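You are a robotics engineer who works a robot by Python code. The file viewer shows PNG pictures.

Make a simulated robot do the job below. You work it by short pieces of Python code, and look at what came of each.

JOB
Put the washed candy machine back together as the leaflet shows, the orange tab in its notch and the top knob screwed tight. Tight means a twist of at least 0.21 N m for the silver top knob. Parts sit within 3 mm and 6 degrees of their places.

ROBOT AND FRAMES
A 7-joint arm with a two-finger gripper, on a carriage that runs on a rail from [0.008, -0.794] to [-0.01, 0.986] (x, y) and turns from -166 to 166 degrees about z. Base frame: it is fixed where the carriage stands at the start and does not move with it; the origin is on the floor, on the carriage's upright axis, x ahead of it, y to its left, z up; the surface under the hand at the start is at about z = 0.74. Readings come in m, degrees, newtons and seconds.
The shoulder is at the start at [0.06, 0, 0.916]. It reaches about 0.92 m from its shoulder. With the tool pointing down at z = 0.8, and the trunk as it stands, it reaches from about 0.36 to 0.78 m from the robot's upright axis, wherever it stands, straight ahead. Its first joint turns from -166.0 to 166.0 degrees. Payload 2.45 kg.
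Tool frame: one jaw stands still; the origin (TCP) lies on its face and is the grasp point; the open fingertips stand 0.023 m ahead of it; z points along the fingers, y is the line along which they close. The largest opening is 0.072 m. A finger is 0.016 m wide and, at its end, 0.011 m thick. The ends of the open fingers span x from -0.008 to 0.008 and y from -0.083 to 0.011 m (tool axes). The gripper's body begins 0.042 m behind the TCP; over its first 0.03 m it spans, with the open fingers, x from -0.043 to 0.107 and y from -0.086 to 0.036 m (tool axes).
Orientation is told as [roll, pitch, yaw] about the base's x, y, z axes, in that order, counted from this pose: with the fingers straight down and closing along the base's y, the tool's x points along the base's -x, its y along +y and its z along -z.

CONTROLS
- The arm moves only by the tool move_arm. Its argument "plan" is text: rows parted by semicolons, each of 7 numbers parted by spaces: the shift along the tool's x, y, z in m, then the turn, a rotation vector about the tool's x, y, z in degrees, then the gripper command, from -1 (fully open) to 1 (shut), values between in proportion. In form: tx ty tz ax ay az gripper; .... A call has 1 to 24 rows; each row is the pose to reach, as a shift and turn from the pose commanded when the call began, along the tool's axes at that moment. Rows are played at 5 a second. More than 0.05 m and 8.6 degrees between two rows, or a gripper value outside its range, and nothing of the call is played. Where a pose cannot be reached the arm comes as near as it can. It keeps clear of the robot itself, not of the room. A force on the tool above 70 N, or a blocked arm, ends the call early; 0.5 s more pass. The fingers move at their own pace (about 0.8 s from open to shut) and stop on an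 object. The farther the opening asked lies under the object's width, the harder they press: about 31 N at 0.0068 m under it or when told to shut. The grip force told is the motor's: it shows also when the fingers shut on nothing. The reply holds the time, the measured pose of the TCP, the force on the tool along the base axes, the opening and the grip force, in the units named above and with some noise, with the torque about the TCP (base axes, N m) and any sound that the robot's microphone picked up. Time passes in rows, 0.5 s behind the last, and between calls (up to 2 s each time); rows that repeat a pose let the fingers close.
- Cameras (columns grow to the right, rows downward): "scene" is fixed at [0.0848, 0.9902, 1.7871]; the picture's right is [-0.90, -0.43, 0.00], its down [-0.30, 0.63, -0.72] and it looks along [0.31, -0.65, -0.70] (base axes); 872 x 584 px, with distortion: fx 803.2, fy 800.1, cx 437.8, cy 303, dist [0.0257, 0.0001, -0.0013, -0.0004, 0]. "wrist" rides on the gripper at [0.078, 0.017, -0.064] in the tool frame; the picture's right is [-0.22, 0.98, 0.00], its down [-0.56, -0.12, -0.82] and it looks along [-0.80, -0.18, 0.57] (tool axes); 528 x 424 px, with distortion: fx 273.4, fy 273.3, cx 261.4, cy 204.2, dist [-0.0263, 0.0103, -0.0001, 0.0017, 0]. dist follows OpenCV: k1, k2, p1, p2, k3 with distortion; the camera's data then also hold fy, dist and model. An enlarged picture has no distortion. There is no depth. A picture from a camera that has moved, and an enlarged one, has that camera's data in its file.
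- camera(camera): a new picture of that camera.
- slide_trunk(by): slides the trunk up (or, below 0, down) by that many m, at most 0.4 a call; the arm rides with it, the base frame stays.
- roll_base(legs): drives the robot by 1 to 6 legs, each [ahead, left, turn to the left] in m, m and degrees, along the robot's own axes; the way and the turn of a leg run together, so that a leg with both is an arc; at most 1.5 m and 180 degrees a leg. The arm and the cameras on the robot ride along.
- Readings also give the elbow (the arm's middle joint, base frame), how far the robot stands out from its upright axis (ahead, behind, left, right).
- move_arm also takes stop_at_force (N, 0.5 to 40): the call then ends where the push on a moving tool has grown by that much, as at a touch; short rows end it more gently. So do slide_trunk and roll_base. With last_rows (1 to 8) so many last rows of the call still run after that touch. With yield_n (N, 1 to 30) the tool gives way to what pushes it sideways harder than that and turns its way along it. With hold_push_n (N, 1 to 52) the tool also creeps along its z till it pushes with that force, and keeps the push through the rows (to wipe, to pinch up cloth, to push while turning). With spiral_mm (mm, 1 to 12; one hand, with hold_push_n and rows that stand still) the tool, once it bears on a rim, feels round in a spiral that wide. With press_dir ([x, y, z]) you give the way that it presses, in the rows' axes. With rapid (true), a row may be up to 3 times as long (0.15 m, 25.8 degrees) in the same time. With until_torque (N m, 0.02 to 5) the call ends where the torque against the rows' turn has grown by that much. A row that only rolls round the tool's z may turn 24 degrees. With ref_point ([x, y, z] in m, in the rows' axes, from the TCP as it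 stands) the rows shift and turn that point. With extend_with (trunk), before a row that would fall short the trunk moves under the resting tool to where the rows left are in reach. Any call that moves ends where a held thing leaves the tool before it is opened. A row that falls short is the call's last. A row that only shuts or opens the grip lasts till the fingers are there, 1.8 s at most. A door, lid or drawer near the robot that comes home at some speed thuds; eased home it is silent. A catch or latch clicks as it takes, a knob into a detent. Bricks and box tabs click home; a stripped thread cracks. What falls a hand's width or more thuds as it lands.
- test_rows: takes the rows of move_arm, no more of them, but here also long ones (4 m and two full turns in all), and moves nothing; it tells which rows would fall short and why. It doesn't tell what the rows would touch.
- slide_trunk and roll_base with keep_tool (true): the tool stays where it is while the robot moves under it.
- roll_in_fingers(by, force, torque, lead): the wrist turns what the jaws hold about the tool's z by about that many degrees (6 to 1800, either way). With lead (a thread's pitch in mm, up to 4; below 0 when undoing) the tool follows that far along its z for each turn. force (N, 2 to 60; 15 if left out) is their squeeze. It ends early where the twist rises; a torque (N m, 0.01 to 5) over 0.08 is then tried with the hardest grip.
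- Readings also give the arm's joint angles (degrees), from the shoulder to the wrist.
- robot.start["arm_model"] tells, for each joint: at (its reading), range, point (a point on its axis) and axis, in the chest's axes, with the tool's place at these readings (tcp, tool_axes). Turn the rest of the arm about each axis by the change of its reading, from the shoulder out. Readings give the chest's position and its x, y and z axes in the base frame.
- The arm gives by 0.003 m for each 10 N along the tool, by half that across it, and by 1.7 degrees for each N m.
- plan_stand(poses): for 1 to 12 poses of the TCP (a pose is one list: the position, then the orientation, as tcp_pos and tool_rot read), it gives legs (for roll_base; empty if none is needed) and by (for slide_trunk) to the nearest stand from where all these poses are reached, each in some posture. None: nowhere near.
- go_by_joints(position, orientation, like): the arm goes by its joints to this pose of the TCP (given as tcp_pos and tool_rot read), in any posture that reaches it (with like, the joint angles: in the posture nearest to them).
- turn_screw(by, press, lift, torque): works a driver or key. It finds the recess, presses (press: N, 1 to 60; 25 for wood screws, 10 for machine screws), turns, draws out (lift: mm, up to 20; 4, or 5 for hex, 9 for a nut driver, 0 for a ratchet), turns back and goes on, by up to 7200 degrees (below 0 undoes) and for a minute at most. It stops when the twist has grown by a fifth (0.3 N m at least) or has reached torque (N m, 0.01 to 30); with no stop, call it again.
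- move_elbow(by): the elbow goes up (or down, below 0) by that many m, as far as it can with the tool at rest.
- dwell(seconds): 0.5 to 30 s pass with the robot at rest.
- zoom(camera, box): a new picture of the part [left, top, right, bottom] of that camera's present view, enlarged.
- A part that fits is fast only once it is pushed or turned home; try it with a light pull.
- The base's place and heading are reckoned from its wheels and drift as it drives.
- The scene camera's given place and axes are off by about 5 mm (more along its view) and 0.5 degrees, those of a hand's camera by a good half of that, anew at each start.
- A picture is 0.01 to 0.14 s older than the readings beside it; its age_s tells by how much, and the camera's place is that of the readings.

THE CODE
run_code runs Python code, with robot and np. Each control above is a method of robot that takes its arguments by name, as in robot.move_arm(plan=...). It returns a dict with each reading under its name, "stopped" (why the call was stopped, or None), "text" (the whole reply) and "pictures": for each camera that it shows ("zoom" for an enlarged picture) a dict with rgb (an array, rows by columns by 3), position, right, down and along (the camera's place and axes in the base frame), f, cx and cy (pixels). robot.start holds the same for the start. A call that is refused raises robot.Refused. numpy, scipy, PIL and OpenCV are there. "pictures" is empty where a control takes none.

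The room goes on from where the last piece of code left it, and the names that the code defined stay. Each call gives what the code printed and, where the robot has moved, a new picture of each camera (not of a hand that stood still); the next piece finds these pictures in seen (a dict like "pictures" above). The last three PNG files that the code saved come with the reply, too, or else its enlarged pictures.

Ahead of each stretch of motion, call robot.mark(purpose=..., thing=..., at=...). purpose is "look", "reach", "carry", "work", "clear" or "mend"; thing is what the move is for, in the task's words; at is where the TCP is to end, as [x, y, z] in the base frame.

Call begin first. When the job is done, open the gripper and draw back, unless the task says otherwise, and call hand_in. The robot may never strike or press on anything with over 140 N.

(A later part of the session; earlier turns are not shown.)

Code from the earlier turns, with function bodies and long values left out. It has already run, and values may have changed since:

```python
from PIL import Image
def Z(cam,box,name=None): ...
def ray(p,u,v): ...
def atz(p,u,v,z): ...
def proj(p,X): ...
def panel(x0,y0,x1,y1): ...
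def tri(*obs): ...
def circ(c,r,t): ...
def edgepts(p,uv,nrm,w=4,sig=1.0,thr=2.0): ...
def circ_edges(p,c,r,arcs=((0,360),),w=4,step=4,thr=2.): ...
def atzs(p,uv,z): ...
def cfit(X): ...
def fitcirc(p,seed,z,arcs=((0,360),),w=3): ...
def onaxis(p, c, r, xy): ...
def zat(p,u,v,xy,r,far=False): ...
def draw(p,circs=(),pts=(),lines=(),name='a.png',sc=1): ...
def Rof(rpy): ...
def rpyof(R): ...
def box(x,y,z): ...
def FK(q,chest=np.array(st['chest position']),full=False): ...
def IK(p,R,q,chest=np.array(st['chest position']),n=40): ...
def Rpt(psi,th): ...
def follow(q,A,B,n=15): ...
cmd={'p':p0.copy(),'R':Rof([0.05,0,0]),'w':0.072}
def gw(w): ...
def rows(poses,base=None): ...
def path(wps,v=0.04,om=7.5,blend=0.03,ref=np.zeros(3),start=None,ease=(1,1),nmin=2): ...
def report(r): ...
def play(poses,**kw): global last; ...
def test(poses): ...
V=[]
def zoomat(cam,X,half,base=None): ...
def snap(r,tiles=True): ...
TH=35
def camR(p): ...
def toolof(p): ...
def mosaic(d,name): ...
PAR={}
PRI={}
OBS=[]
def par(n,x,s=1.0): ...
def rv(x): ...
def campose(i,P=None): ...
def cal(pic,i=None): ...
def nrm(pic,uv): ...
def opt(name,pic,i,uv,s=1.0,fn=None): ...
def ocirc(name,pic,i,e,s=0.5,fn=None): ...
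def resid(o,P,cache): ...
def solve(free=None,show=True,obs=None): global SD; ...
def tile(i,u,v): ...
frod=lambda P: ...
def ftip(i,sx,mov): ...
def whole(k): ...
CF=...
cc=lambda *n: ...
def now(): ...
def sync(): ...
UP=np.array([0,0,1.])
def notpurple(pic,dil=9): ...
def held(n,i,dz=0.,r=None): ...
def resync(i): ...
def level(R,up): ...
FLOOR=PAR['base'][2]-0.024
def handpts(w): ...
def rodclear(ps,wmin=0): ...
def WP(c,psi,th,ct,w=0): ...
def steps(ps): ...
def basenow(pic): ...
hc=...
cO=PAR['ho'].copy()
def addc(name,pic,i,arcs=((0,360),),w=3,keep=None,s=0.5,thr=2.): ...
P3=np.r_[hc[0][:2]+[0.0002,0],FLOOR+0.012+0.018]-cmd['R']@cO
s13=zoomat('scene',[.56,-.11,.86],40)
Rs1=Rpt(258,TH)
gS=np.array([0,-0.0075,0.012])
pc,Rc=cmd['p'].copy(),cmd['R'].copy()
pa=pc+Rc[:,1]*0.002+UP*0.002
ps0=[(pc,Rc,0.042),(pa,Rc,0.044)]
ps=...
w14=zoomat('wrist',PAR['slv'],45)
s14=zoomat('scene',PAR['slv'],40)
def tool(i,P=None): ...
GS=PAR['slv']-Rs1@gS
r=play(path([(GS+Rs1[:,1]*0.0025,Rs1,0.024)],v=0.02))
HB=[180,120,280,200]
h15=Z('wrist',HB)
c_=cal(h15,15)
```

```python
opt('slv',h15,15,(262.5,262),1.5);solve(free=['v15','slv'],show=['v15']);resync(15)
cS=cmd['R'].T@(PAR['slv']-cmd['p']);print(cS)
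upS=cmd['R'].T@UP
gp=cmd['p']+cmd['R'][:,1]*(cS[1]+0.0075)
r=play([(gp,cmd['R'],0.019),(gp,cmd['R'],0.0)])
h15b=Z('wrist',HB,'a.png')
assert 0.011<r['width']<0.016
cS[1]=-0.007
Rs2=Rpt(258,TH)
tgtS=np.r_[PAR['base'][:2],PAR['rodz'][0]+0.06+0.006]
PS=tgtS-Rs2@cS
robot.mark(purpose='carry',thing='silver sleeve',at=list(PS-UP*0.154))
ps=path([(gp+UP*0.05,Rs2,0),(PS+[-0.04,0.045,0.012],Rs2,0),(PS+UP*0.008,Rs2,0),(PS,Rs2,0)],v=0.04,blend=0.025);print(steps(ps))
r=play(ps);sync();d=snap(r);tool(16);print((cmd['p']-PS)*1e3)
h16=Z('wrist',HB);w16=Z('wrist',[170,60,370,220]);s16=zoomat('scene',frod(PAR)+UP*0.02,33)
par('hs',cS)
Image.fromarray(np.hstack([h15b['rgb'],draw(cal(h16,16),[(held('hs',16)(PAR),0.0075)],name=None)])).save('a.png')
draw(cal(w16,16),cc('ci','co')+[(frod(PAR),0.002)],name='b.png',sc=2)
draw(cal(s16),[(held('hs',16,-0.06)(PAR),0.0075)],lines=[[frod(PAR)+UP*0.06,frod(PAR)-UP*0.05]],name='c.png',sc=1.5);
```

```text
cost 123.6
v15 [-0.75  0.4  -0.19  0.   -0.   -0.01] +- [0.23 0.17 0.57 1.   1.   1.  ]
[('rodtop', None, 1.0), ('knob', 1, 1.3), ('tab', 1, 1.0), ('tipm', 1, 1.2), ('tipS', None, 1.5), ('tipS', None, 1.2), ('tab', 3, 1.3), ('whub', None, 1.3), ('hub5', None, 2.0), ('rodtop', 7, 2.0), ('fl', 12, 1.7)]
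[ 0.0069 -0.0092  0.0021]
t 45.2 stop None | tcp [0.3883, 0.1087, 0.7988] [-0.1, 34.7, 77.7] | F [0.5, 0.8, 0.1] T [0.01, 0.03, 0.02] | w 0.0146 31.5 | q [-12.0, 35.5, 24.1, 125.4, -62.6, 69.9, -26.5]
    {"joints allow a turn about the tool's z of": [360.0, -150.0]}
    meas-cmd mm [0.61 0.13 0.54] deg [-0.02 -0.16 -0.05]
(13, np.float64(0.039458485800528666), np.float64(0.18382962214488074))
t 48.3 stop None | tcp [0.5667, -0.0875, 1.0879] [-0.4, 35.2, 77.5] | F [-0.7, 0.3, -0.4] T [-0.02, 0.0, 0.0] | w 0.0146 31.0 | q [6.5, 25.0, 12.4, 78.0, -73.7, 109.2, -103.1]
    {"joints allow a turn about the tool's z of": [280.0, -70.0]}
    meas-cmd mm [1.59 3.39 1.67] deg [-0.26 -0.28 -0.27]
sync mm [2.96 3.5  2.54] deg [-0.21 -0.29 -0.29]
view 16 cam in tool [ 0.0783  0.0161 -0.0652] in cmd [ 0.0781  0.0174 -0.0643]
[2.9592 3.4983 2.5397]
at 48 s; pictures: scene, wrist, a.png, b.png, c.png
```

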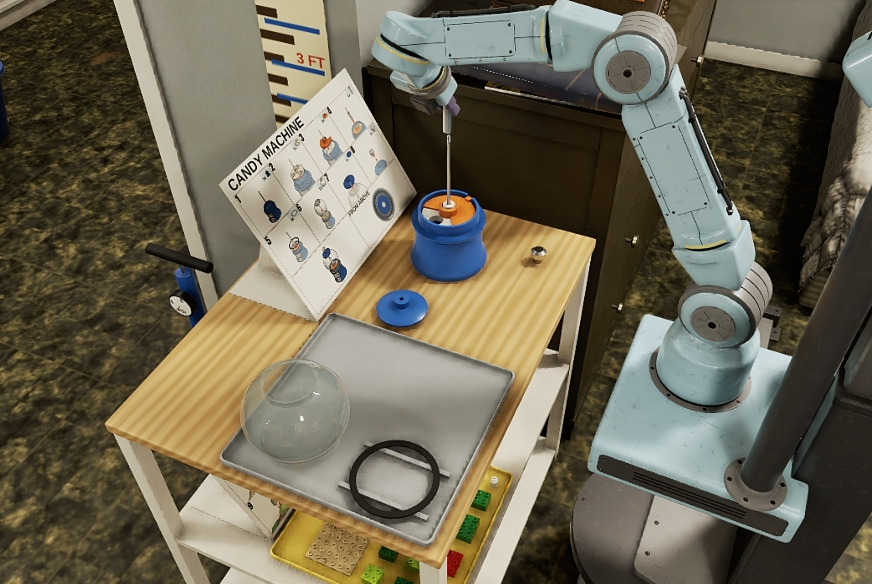

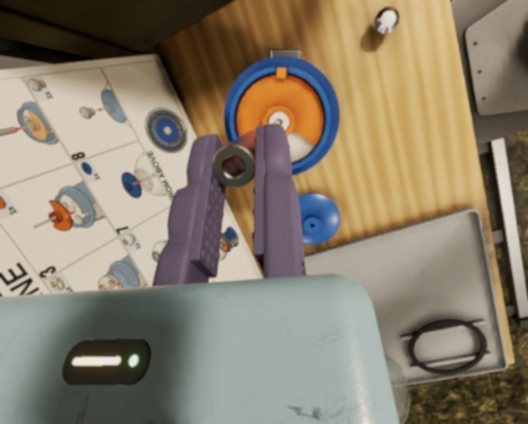

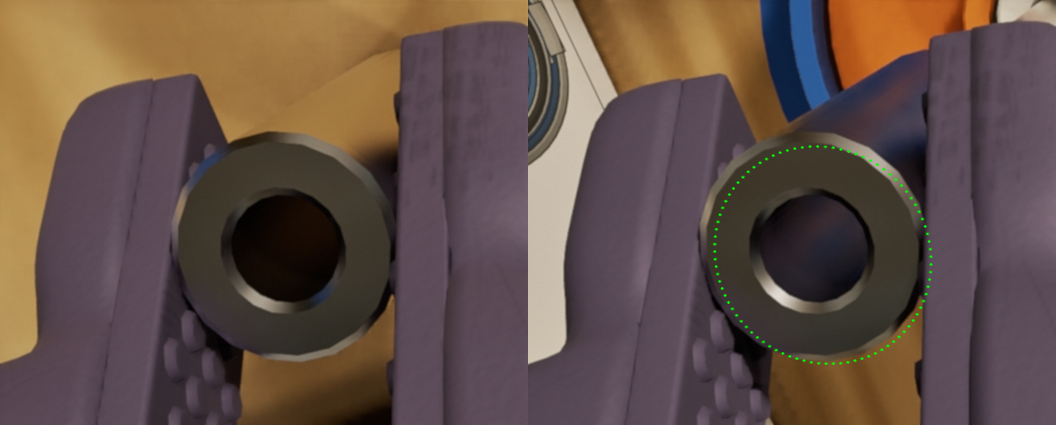

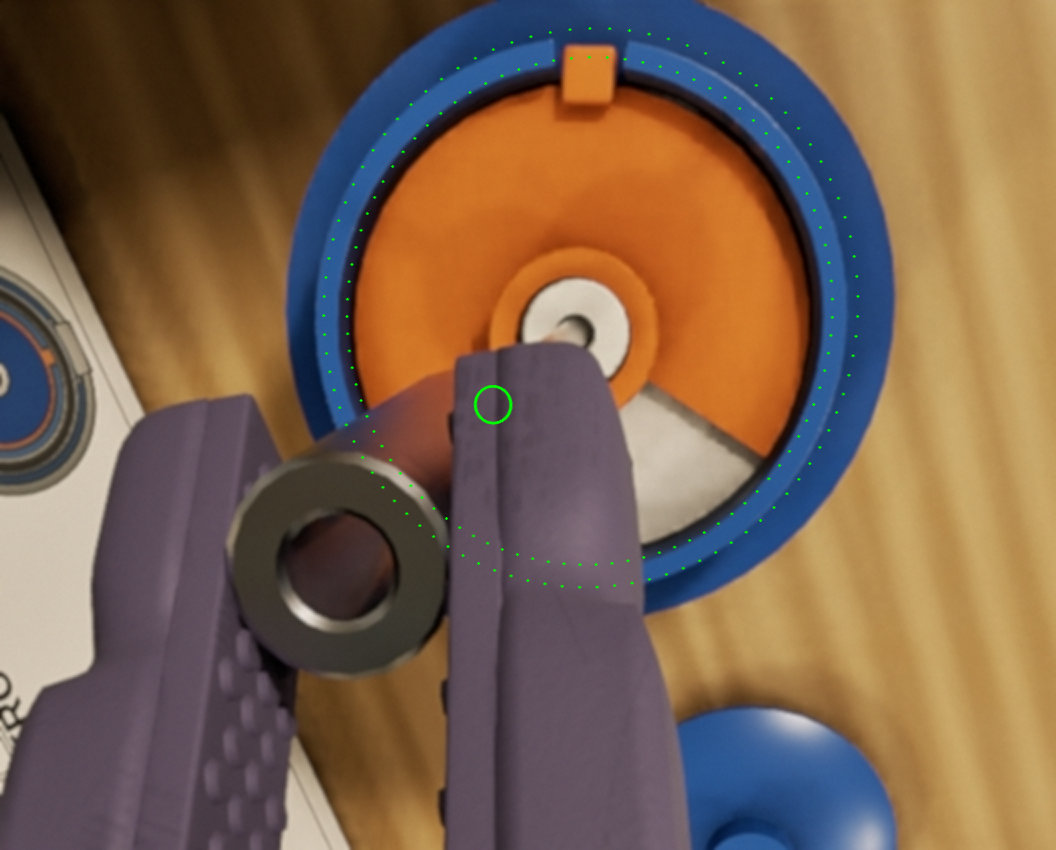

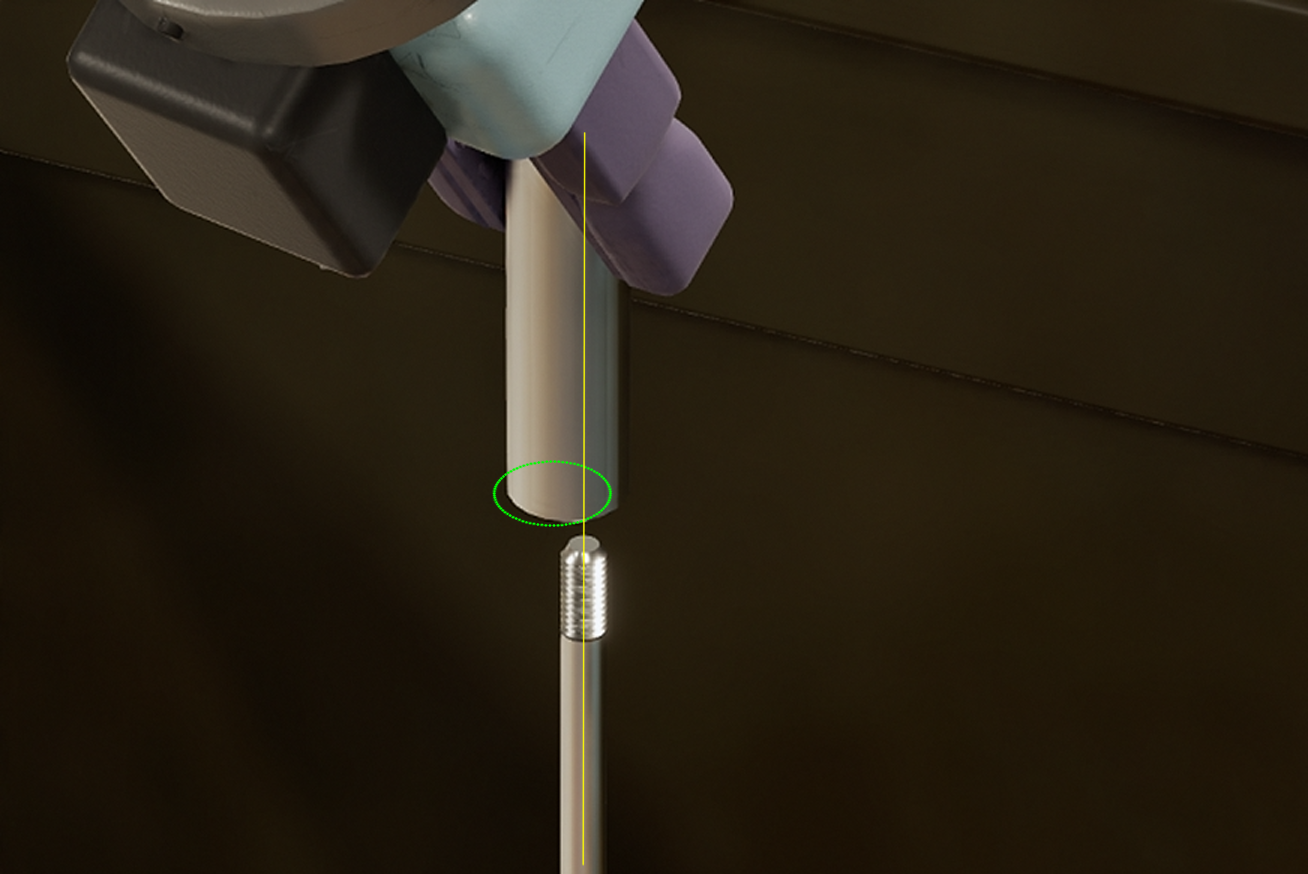

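```python
PRI['v16']=(np.zeros(6),np.array([1.5e-3]*3+[1e-3]*3))
n0=len(OBS)
addc('co',w16,16,((125,235),(258,380)),w=8)
solve(free=['v16'],obs=OBS[n0:]);del OBS[n0:]
E=addc('co',w16,16,((125,235),(258,380)),w=3)+addc('ci',w16,16,((258,380),),w=2)
X0=held('hs',15)(PAR);X0[2]=PAR['slv'][2];p15,R15=tool(15)
hs0=R15.T@(atz(cal(h15b,15),283.5,247,PAR['slv'][2])-p15);print(hs0);par('hs',hs0,5e-4)
opt('hs',h16,16,(811.5-528,245.5),1.5,held('hs',16))
def sbot(i): return lambda P:np.r_[tool(i,P)[0]+tool(i,P)[1]@(P['hs']-upS*0.0595),0.0077]
CF['sb16']=sbot(16)
solve(free=['v16','hs'],obs=OBS[n0:])
k16=zoomat('wrist',PAR['knob'],36);l16=zoomat('wrist',PAR['lid'],36)
Image.fromarray(np.hstack([draw(cal(k16,16),[(PAR['knob'],0.0088)],name=None),draw(cal(l16,16),[(PAR['lid'],0.00375),(PAR['lid'],0.014)],name=None)])).save('a.png')
draw(cal(w16,16),cc('ci','co'),E,name='b.png',sc=2)
sb=dict(s16);sb['rgb']=(255*(s16['rgb']/255.)**0.5).astype(np.uint8)
draw(cal(sb),cc('sb16'),lines=[[frod(PAR)+UP*0.06,frod(PAR)-UP*0.05]],name='c.png',sc=1.5)
print((sbot(16)(PAR)[:3]-frod(PAR))*1e3)
```

```text
cost 23.2
v16 [-2.13 -0.45  1.65 -0.03  0.19 -0.01] +- [0.26 0.27 0.61 0.99 0.99 1.  ]
[('co', 16, 1.9)]
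[ 0.0076 -0.0075  0.0026]
cost 4.8
v16 [-2.29 -0.55  0.35 -0.07  0.23 -0.01] +- [0.25 0.25 0.48 0.99 0.99 1.  ]
hs [ 7.62 -7.52  2.64] +- [0.35 0.16 0.35]
[]
[1.2343 1.4065 9.4323]
at 48 s; pictures: a.png, b.png, c.png
```

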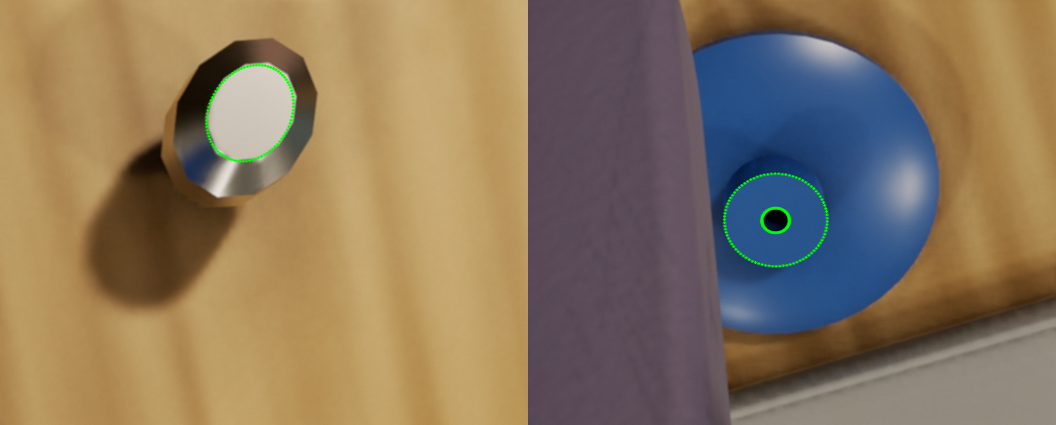

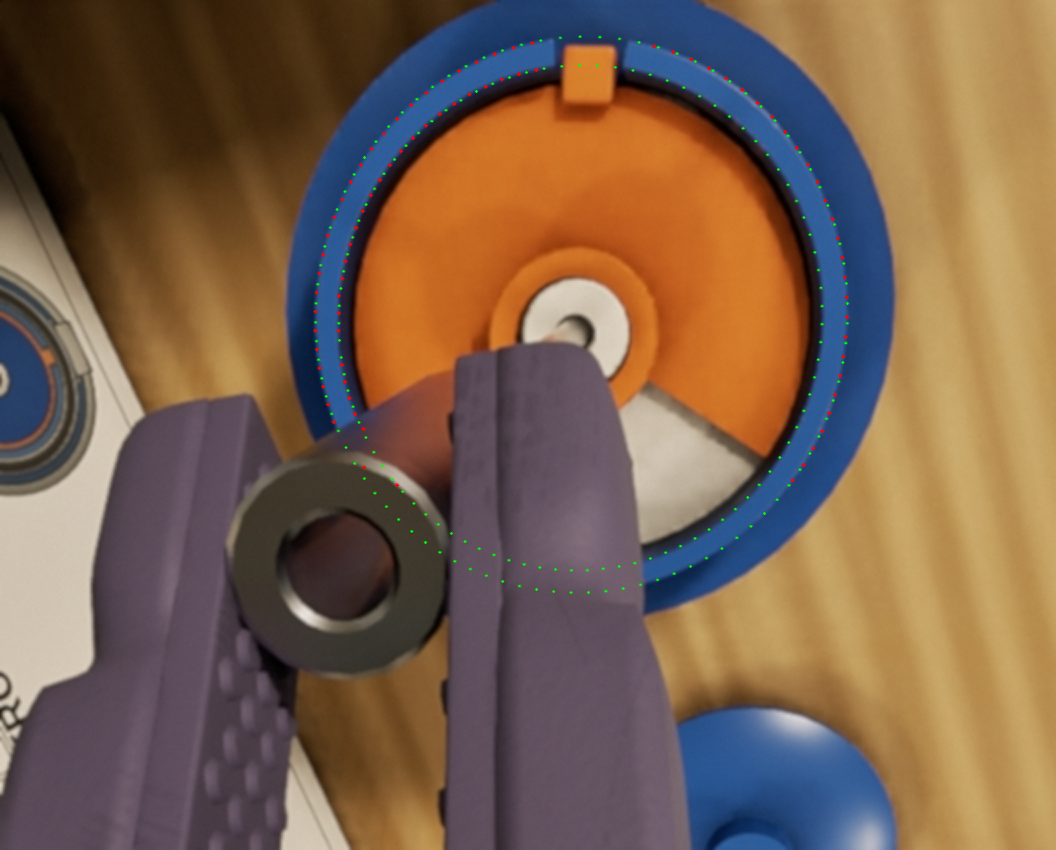

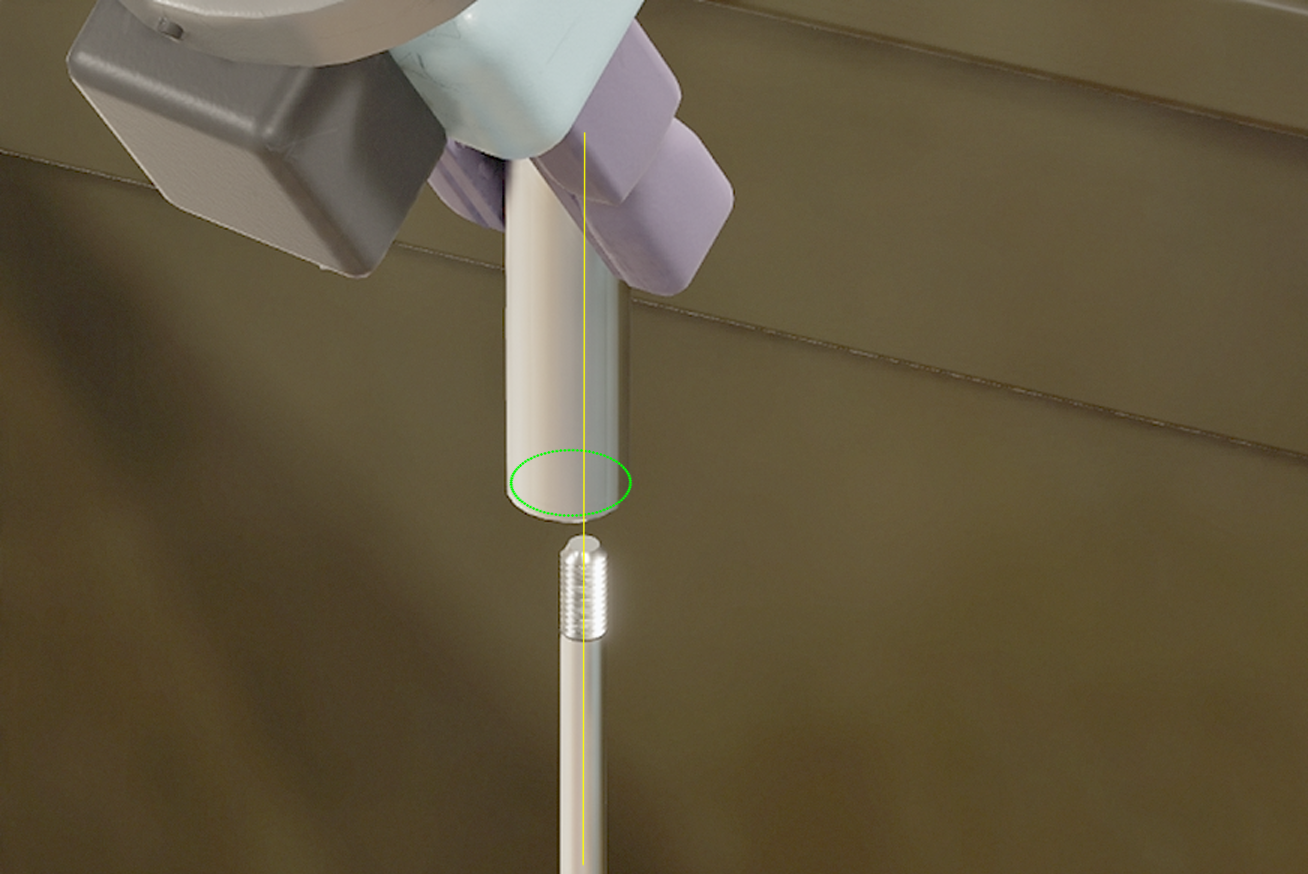

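```python
opt('knob',k16,16,(251.5,112),2);opt('lid',l16,16,(776-528,220),2)
resync(16)
Rs2=level(cmd['R'],upS);bS=PAR['hs']-upS*0.06
HUBZ=FLOOR+0.034
def Psl(z): return np.r_[PAR['base'][:2]-[0.0003,0.0002],z]-Rs2@bS
zs_=[PAR['rodz'][0]+h for h in (0.007,0.004,0.002,0,-0.003,-0.007)]+list(np.linspace(PAR['rodz'][0]-0.018,HUBZ+0.006,12))+[HUBZ+h for h in (0.003,0.001,0,-0.001,-0.002,-0.003)]
r=play([(Psl(z),Rs2,0) for z in zs_],stop_at_force=4.5);sync();d=snap(r,False);tool(17);print((cmd['p']-Psl(HUBZ))*1e3)
h17=Z('wrist',[150,90,330,235],'a.png');s17=zoomat('scene',[.57,-.1,.89],45);draw(cal(s17),cc('co'),name='b.png');
```

```text
t 49.9 stop stopped in row 5: the force on the tool changed by as much as was asked; the commanded pose now lies on the row's line, as far along as the tool got | tcp [0.5639, -0.0907, 1.0807] [-0.1, 34.7, 77.7] | F [-0.1, 0.1, -0.4] T [0.0, -0.06, -0.03] | w 0.0146 30.9 | q [7.2, 24.8, 12.6, 79.7, -72.5, 107.3, -101.8]
    {"joints allow a turn about the tool's z of": [280.0, -70.0], 'stopped in row 5': "the force on the tool changed by as much as was asked; the commanded pose now lies on the row's line, as far along as the tool got"}
time: 49.9
tcp_pos: [0.5639, -0.0907, 1.0807]
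tool_rot: [-0.1, 34.7, 77.7]
wrist_force: [-0.1, 0.1, -0.4]
wrist_torque: [0.0, -0.06, -0.03]
width: 0.0146
gripper_force: 30.9
joint angles: [7.2, 24.8, 12.6, 79.7, -72.5, 107.3, -101.8]
elbow: [0.2629, -0.0161, 1.27]
joints allow a turn about the tool's z of: [280.0, -70.0]
trunk travel left (down, up): [-0.4, 0.19]
robot x, y, heading: [0.0003, 0.0017, -0.1]
stands out: [0.653, 0.228, 1.198, 1.005]
chest position: [-0.0004, -0.0005, 0.9156]
chest axes: [[1.0, 0.0, 0.0], [0.0, 1.0, 0.0], [0.0, 0.0, 1.0]]
stopped in row 5: the force on the tool changed by as much as was asked; the commanded pose now lies on the row's line, as far along as the tool got
sync mm [-0.42 -0.12 -0.94] deg [ 0.03  0.14 -0.05]
view 17 cam in tool [ 0.0777  0.0176 -0.0635] in cmd [ 0.0781  0.0174 -0.0643]
[ -1.0557  -0.7571 147.4735]
at 50 s; pictures: scene, wrist, a.png, b.png
```

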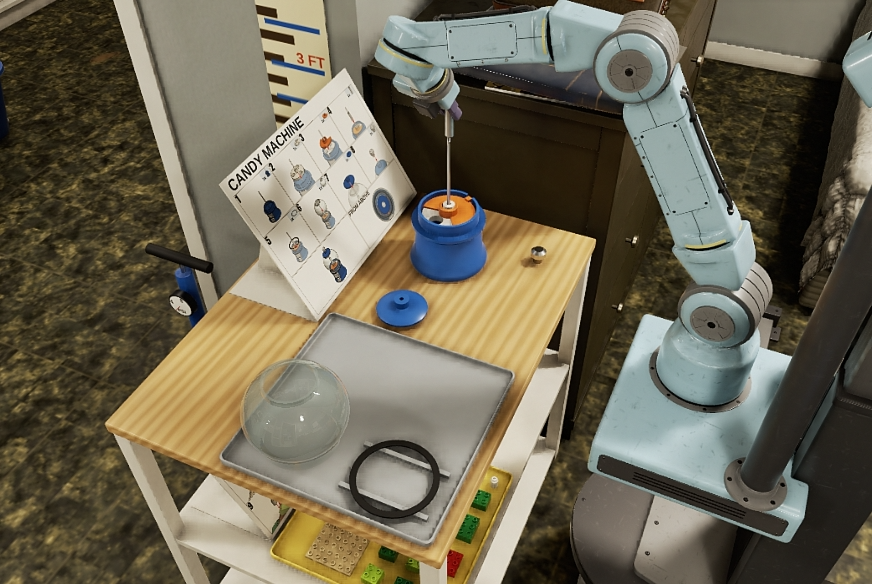

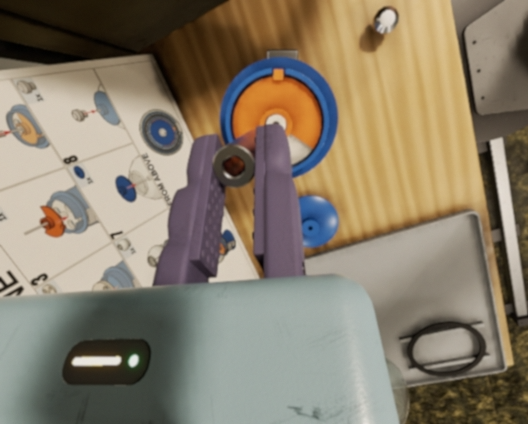

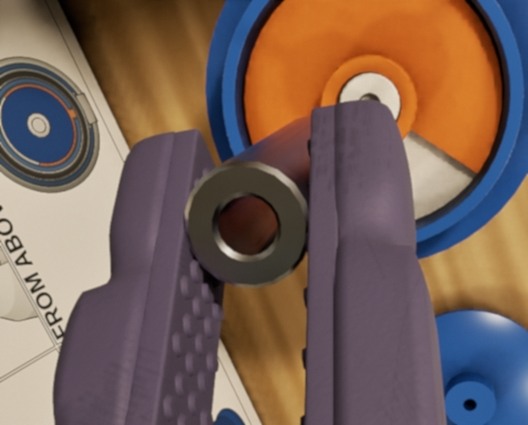

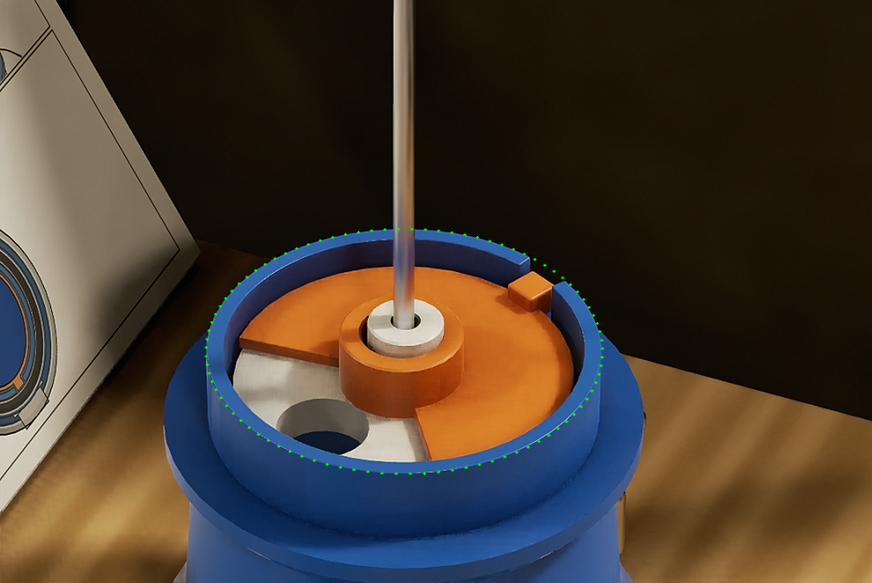

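```python
def gam(p,g=0.5):
    q={k:v for k,v in p.items() if k!='_g'};q['rgb']=(255*(p['rgb']/255.)**g).astype(np.uint8);return q
def locate_collar(i,pic,arcs_o,arcs_i):
    tool(i);PRI['v%d'%i]=(np.zeros(6),np.array([1.5e-3]*3+[1e-3]*3));n0=len(OBS)
    addc('co',pic,i,arcs_o,w=8);solve(free=['v%d'%i],obs=OBS[n0:],show=False);del OBS[n0:]
    E=addc('co',pic,i,arcs_o,w=3)+addc('ci',pic,i,arcs_i,w=2);solve(free=['v%d'%i],obs=OBS[n0:]);return E
w17=Z('wrist',[170,50,370,210]);h17=Z('wrist',HB);s17=zoomat('scene',frod(PAR)+UP*0.02,33)
E=locate_collar(17,w17,((125,235),(258,380)),((258,380),))
print((sbot(17)(PAR)[:3]-frod(PAR))*1e3);CF['sb17']=sbot(17)
Image.fromarray(np.hstack([h16['rgb'],h17['rgb']])).save('a.png')
draw(cal(w17,17),cc('ci','co','sb17'),E,name='b.png',sc=2)
draw(cal(gam(s17)),cc('sb17'),lines=[[frod(PAR)+UP*0.06,frod(PAR)-UP*0.05]],name='c.png',sc=1.5);
```

```text
cost 3.5
cost 2.8
v17 [-0.06 -0.32  0.65 -0.05 -0.   -0.  ] +- [0.24 0.24 0.46 0.99 0.99 1.  ]
[]
[-1.3906 -1.2779  0.614 ]
at 50 s; pictures: a.png, b.png, c.png
```

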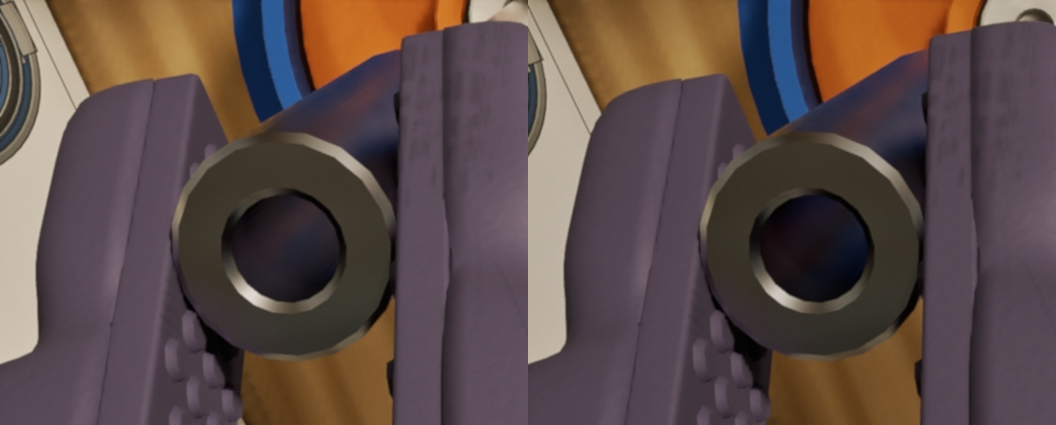

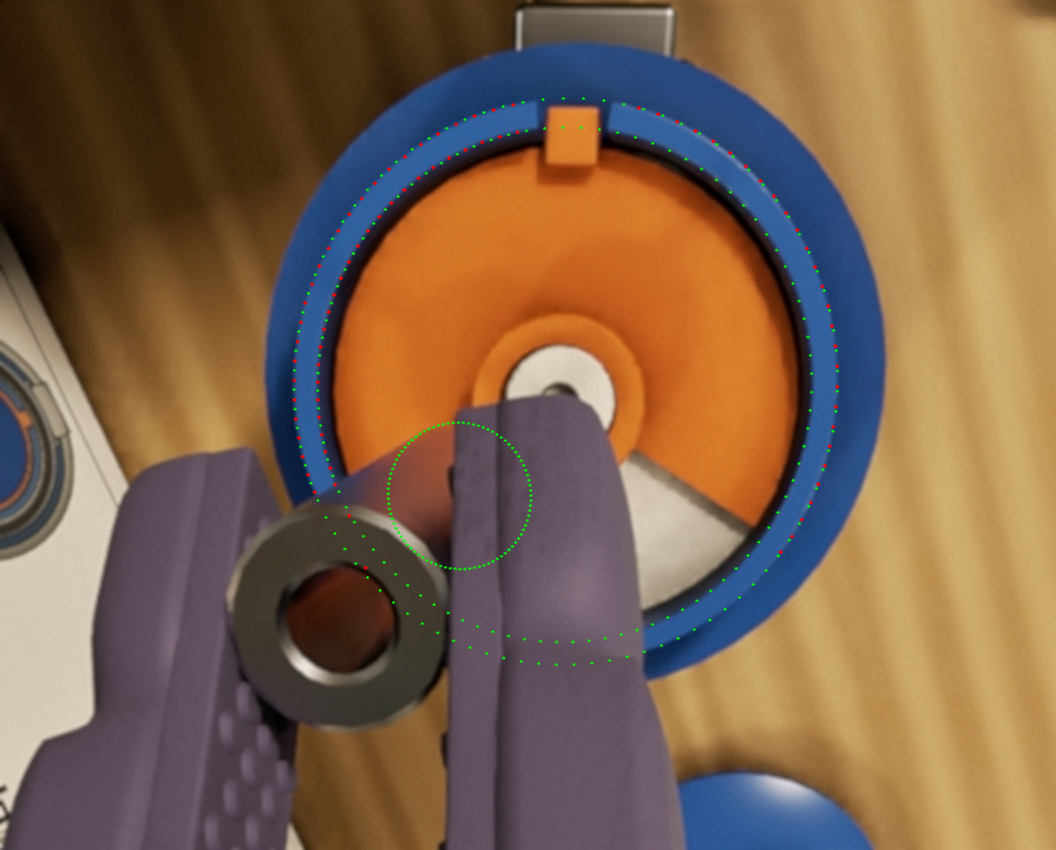

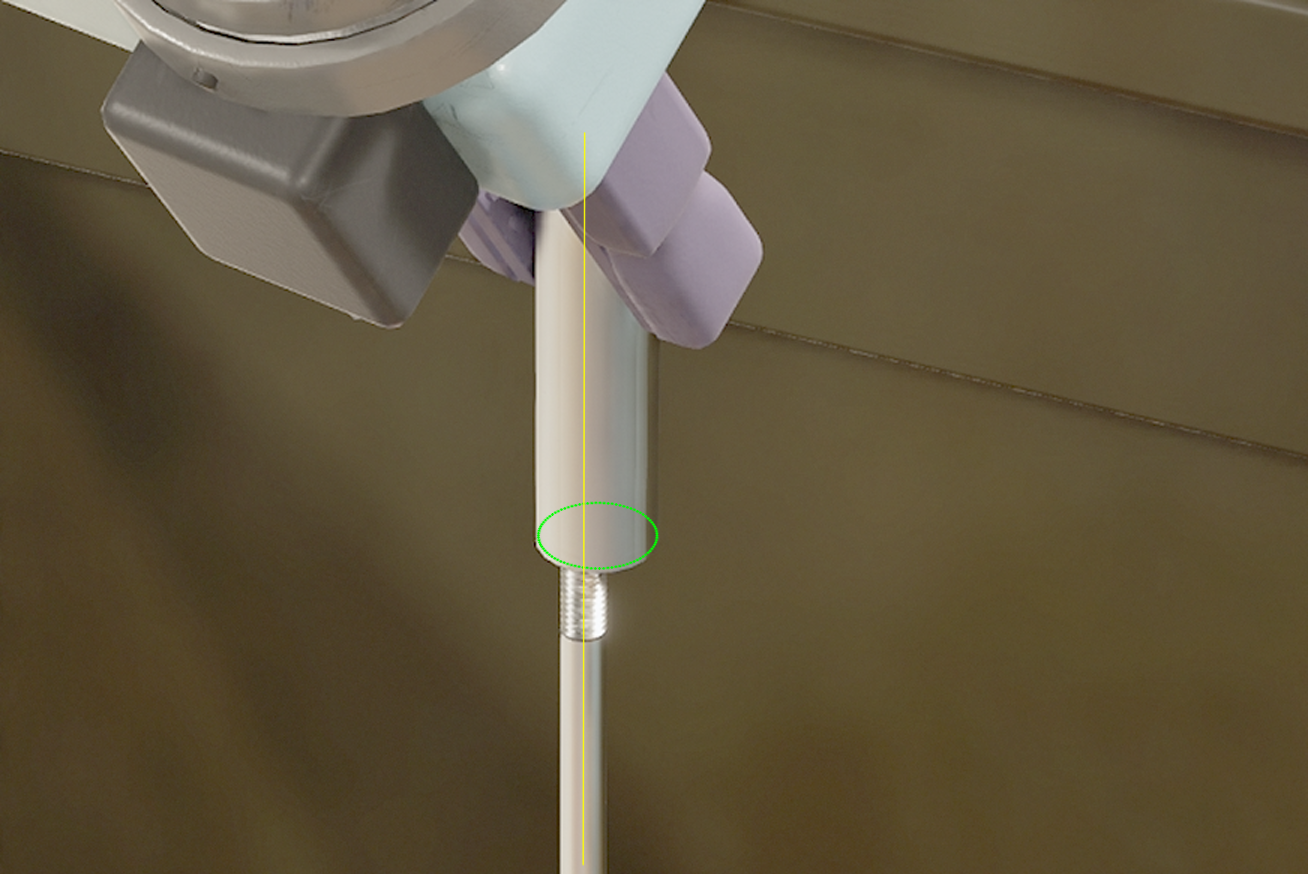

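```python
resync(17)
robot.mark(purpose='mend',thing='silver sleeve',at=list(cmd['p']+[0.001,0.001,0.0007]))
pn=cmd['p']+[0.0010,0.0011,0.0007]
r=play([(pn,cmd['R'],0)]);sync();d=snap(r,False)
w18=Z('wrist',[170,50,370,210]);s18=zoomat('scene',frod(PAR)+UP*0.02,33)
E=locate_collar(18,w18,((125,235),(258,380)),((258,380),))
print((sbot(18)(PAR)[:3]-frod(PAR))*1e3);CF['sb18']=sbot(18)
draw(cal(gam(s18)),cc('sb18'),lines=[[frod(PAR)+UP*0.06,frod(PAR)-UP*0.05]],name='c.png',sc=1.5);
```

```text
t 50.6 stop None | tcp [0.5649, -0.0892, 1.0809] [-0.1, 34.7, 77.8] | F [-0.1, 0.2, -0.8] T [-0.02, -0.04, -0.01] | w 0.0146 30.7 | q [7.0, 24.9, 12.6, 79.4, -72.6, 107.6, -101.9]
    {"joints allow a turn about the tool's z of": [280.0, -70.0]}
    meas-cmd mm [ 0.48  0.84 -0.21] deg [-0.02 -0.14  0.15]
sync mm [ 1.49  1.77 -0.26] deg [ 0.09 -0.13 -0.03]
view 18 cam in tool [ 0.0772  0.0166 -0.0648] in cmd [ 0.0781  0.0174 -0.0643]
cost 19.9
cost 4.7
v18 [-2.39 -1.64  0.03 -0.17  0.24 -0.01] +- [0.24 0.25 0.47 0.99 0.99 1.  ]
[]
[-1.1854  0.0311  1.0822]
at 51 s; pictures: scene, wrist, c.png
```

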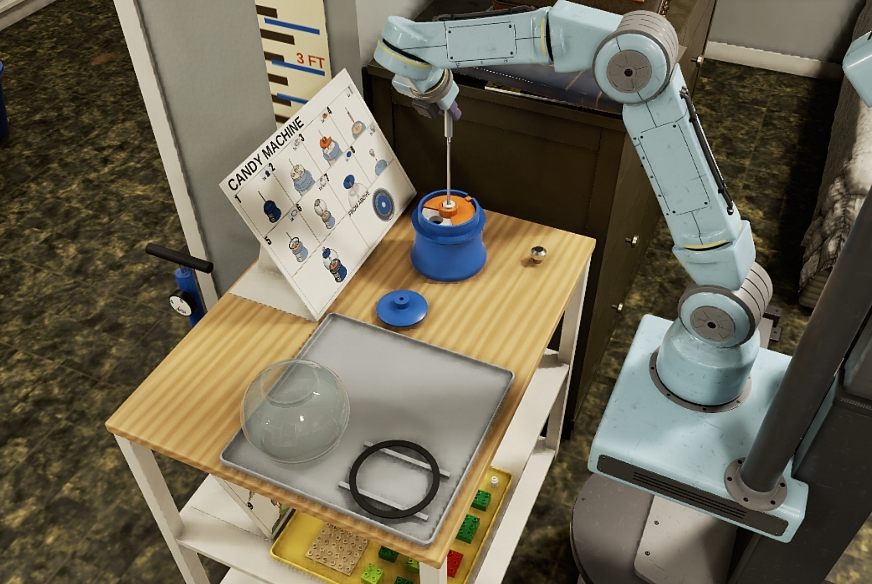

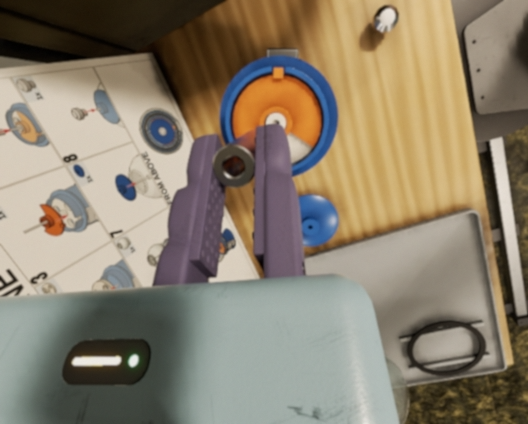

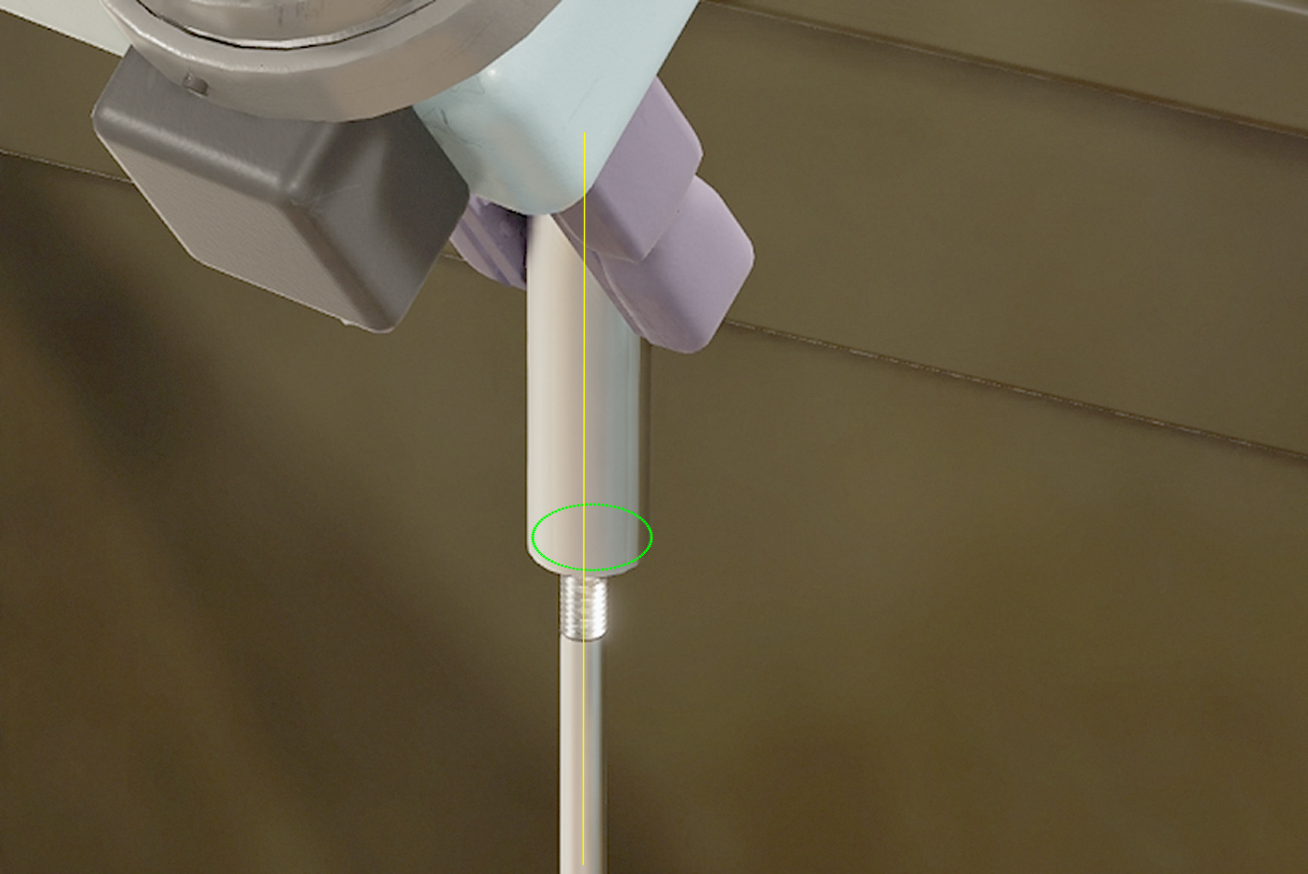

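```python
resync(18);cmd['p']+=[0.0005,0,0]
pn=cmd['p']+[0.0006,0,0];zb_=(pn+cmd['R']@bS)[2]
robot.mark(purpose='carry',thing='silver sleeve',at=list(pn+UP*(HUBZ-zb_)))
zs_=[zb_+h for h in (0,-0.001,-0.003,-0.006,-0.01)]+list(np.linspace(zb_-0.02,HUBZ+0.006,13))+[HUBZ+h for h in (0.003,0.001,0,-0.001,-0.002,-0.003)]
r=play([(pn+UP*(z-zb_),cmd['R'],0) for z in zs_],stop_at_force=4.5);d=snap(r,False);tool(19);print((cmd['p']-pn-UP*(HUBZ-zb_))*1e3,(now()[0]-pn-UP*(HUBZ-zb_))*1e3)
h19=Z('wrist',[100,0,420,257],'a.png');s19=zoomat('scene',[.57,-.1,.89],45);draw(cal(s19),cc('co'),name='b.png');
```

```text
t 58.8 stop stopped in row 24: the force on the tool changed by as much as was asked; the commanded pose now lies on the row's line, as far along as the tool got | tcp [0.5652, -0.0907, 0.9323] [-0.1, 34.7, 77.7] | F [0.1, 0.3, 0.6] T [0.01, -0.01, -0.02] | w 0.0146 30.7 | q [8.7, 32.0, 14.4, 95.2, -68.0, 85.1, -77.2]
    {"joints allow a turn about the tool's z of": [260.0, -90.0], 'stopped in row 24': "the force on the tool changed by as much as was asked; the commanded pose now lies on the row's line, as far along as the tool got"}
time: 58.8
tcp_pos: [0.5652, -0.0907, 0.9323]
tool_rot: [-0.1, 34.7, 77.7]
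wrist_force: [0.1, 0.3, 0.6]
wrist_torque: [0.01, -0.01, -0.02]
width: 0.0146
gripper_force: 30.7
joint angles: [8.7, 32.0, 14.4, 95.2, -68.0, 85.1, -77.2]
elbow: [0.3046, -0.03, 1.2423]
joints allow a turn about the tool's z of: [260.0, -90.0]
trunk travel left (down, up): [-0.4, 0.19]
robot x, y, heading: [0.0003, 0.0017, -0.1]
stands out: [0.654, 0.228, 1.198, 1.005]
chest position: [-0.0004, -0.0005, 0.9156]
chest axes: [[1.0, 0.0, 0.0], [0.0, 1.0, 0.0], [0.0, 0.0, 1.0]]
stopped in row 24: the force on the tool changed by as much as was asked; the commanded pose now lies on the row's line, as far along as the tool got
view 19 cam in tool [ 0.0784  0.0168 -0.0651] in cmd [ 0.0784  0.0168 -0.0651]
[ 0.5847 -0.7894  0.0181] [ 1.0656 -0.6646  0.8079]
at 59 s; pictures: scene, wrist, a.png, b.png
```

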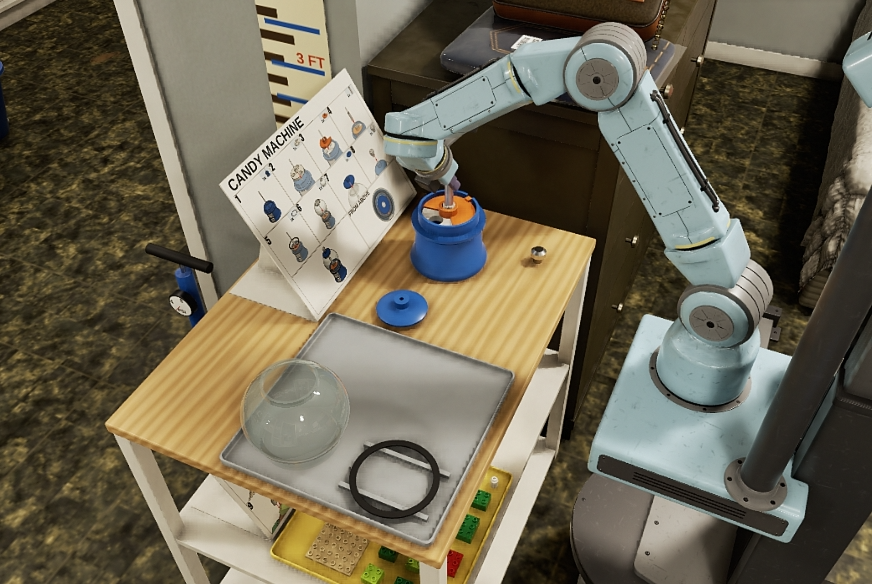

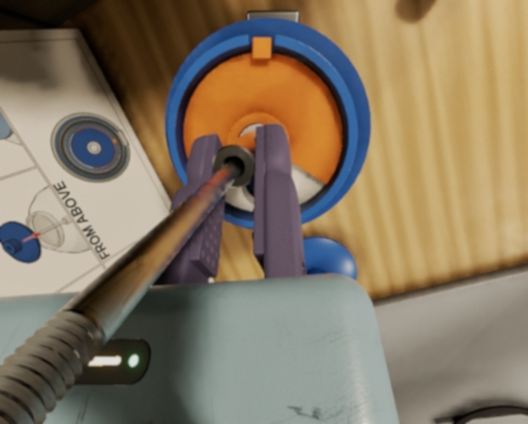

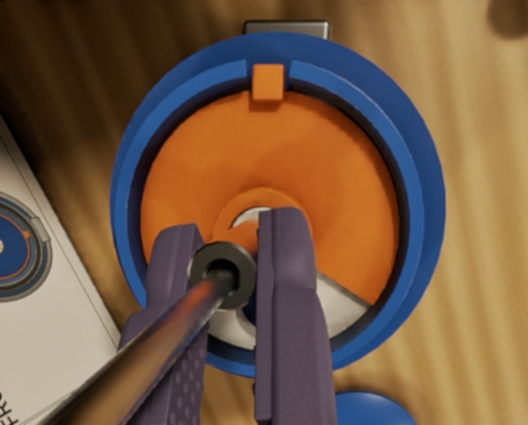

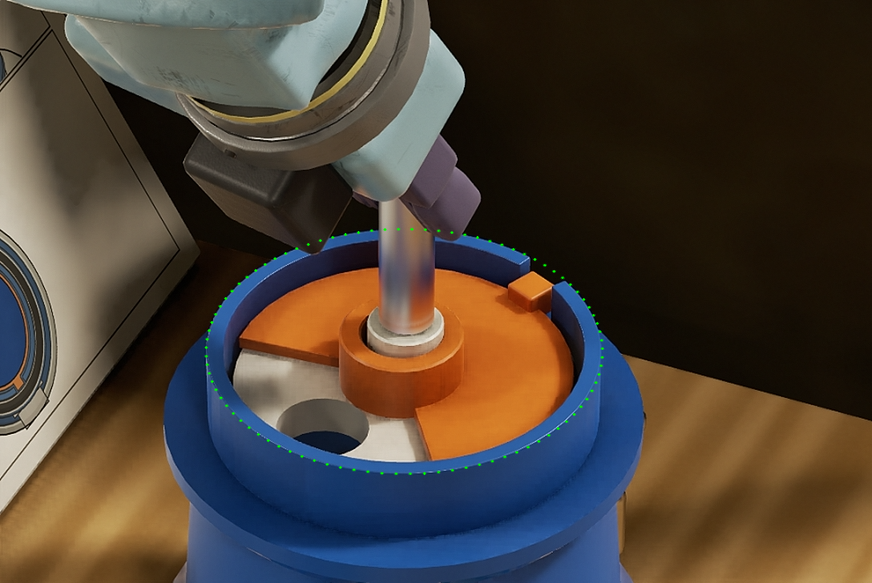

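```python
zr2=Z('scene',[320,425,470,525]);zg2=Z('scene',[210,350,385,467])
c,r_,e,res=fitcirc(cal(zr2),[(169,330),(696,300),(440,87),(420,541)],0.756,arcs=((200,390),));print(c,r_)
par('ring',c);par('rd',[0.068,0.058],0.0005)
CF['ro']=lambda P:np.r_[P['ring'],P['rd'][0]];CF['ri']=lambda P:np.r_[P['ring'],P['rd'][1]]
n0=len(OBS)
addc('ro',zr2,None,((205,385),));addc('ri',zr2,None,((25,205),))
t3=V[3]['tiles'][2]
E=addc('ri',t3,3,((200,320),),w=7)
solve(free=['ring','rd'],obs=OBS[n0:])
draw(cal(gam(t3),3),cc('ro','ri')+[(PAR['ring']-UP*0.004,PAR['rd'][0])],E,name='a.png',sc=2)
draw(cal(gam(zr2)),cc('ro','ri'),name='b.png',sc=1.5)
x,_=cfit(atzs(cal(zg2),[(250,175),(542,140),(380,267),(420,42),(300,250),(490,225)],0.885));print(x)
draw(cal(zg2),[(np.r_[x[:2],0.885],x[2]),(np.r_[x[:2],0.745],0.064),(np.r_[x[:2],0.815],0.083)],name='c.png',sc=1.5);
```

```text
[0.4318 0.405  0.756 ] 0.06801326726996776
cost 11.4
ring [431.64 405.21 756.57] +- [0.06 0.04 0.19]
rd [67.92 57.87] +- [0.1  0.08]
[('ri', 3, 1.0)]
[0.6027 0.394  0.0429]
at 59 s; pictures: a.png, b.png, c.png
```

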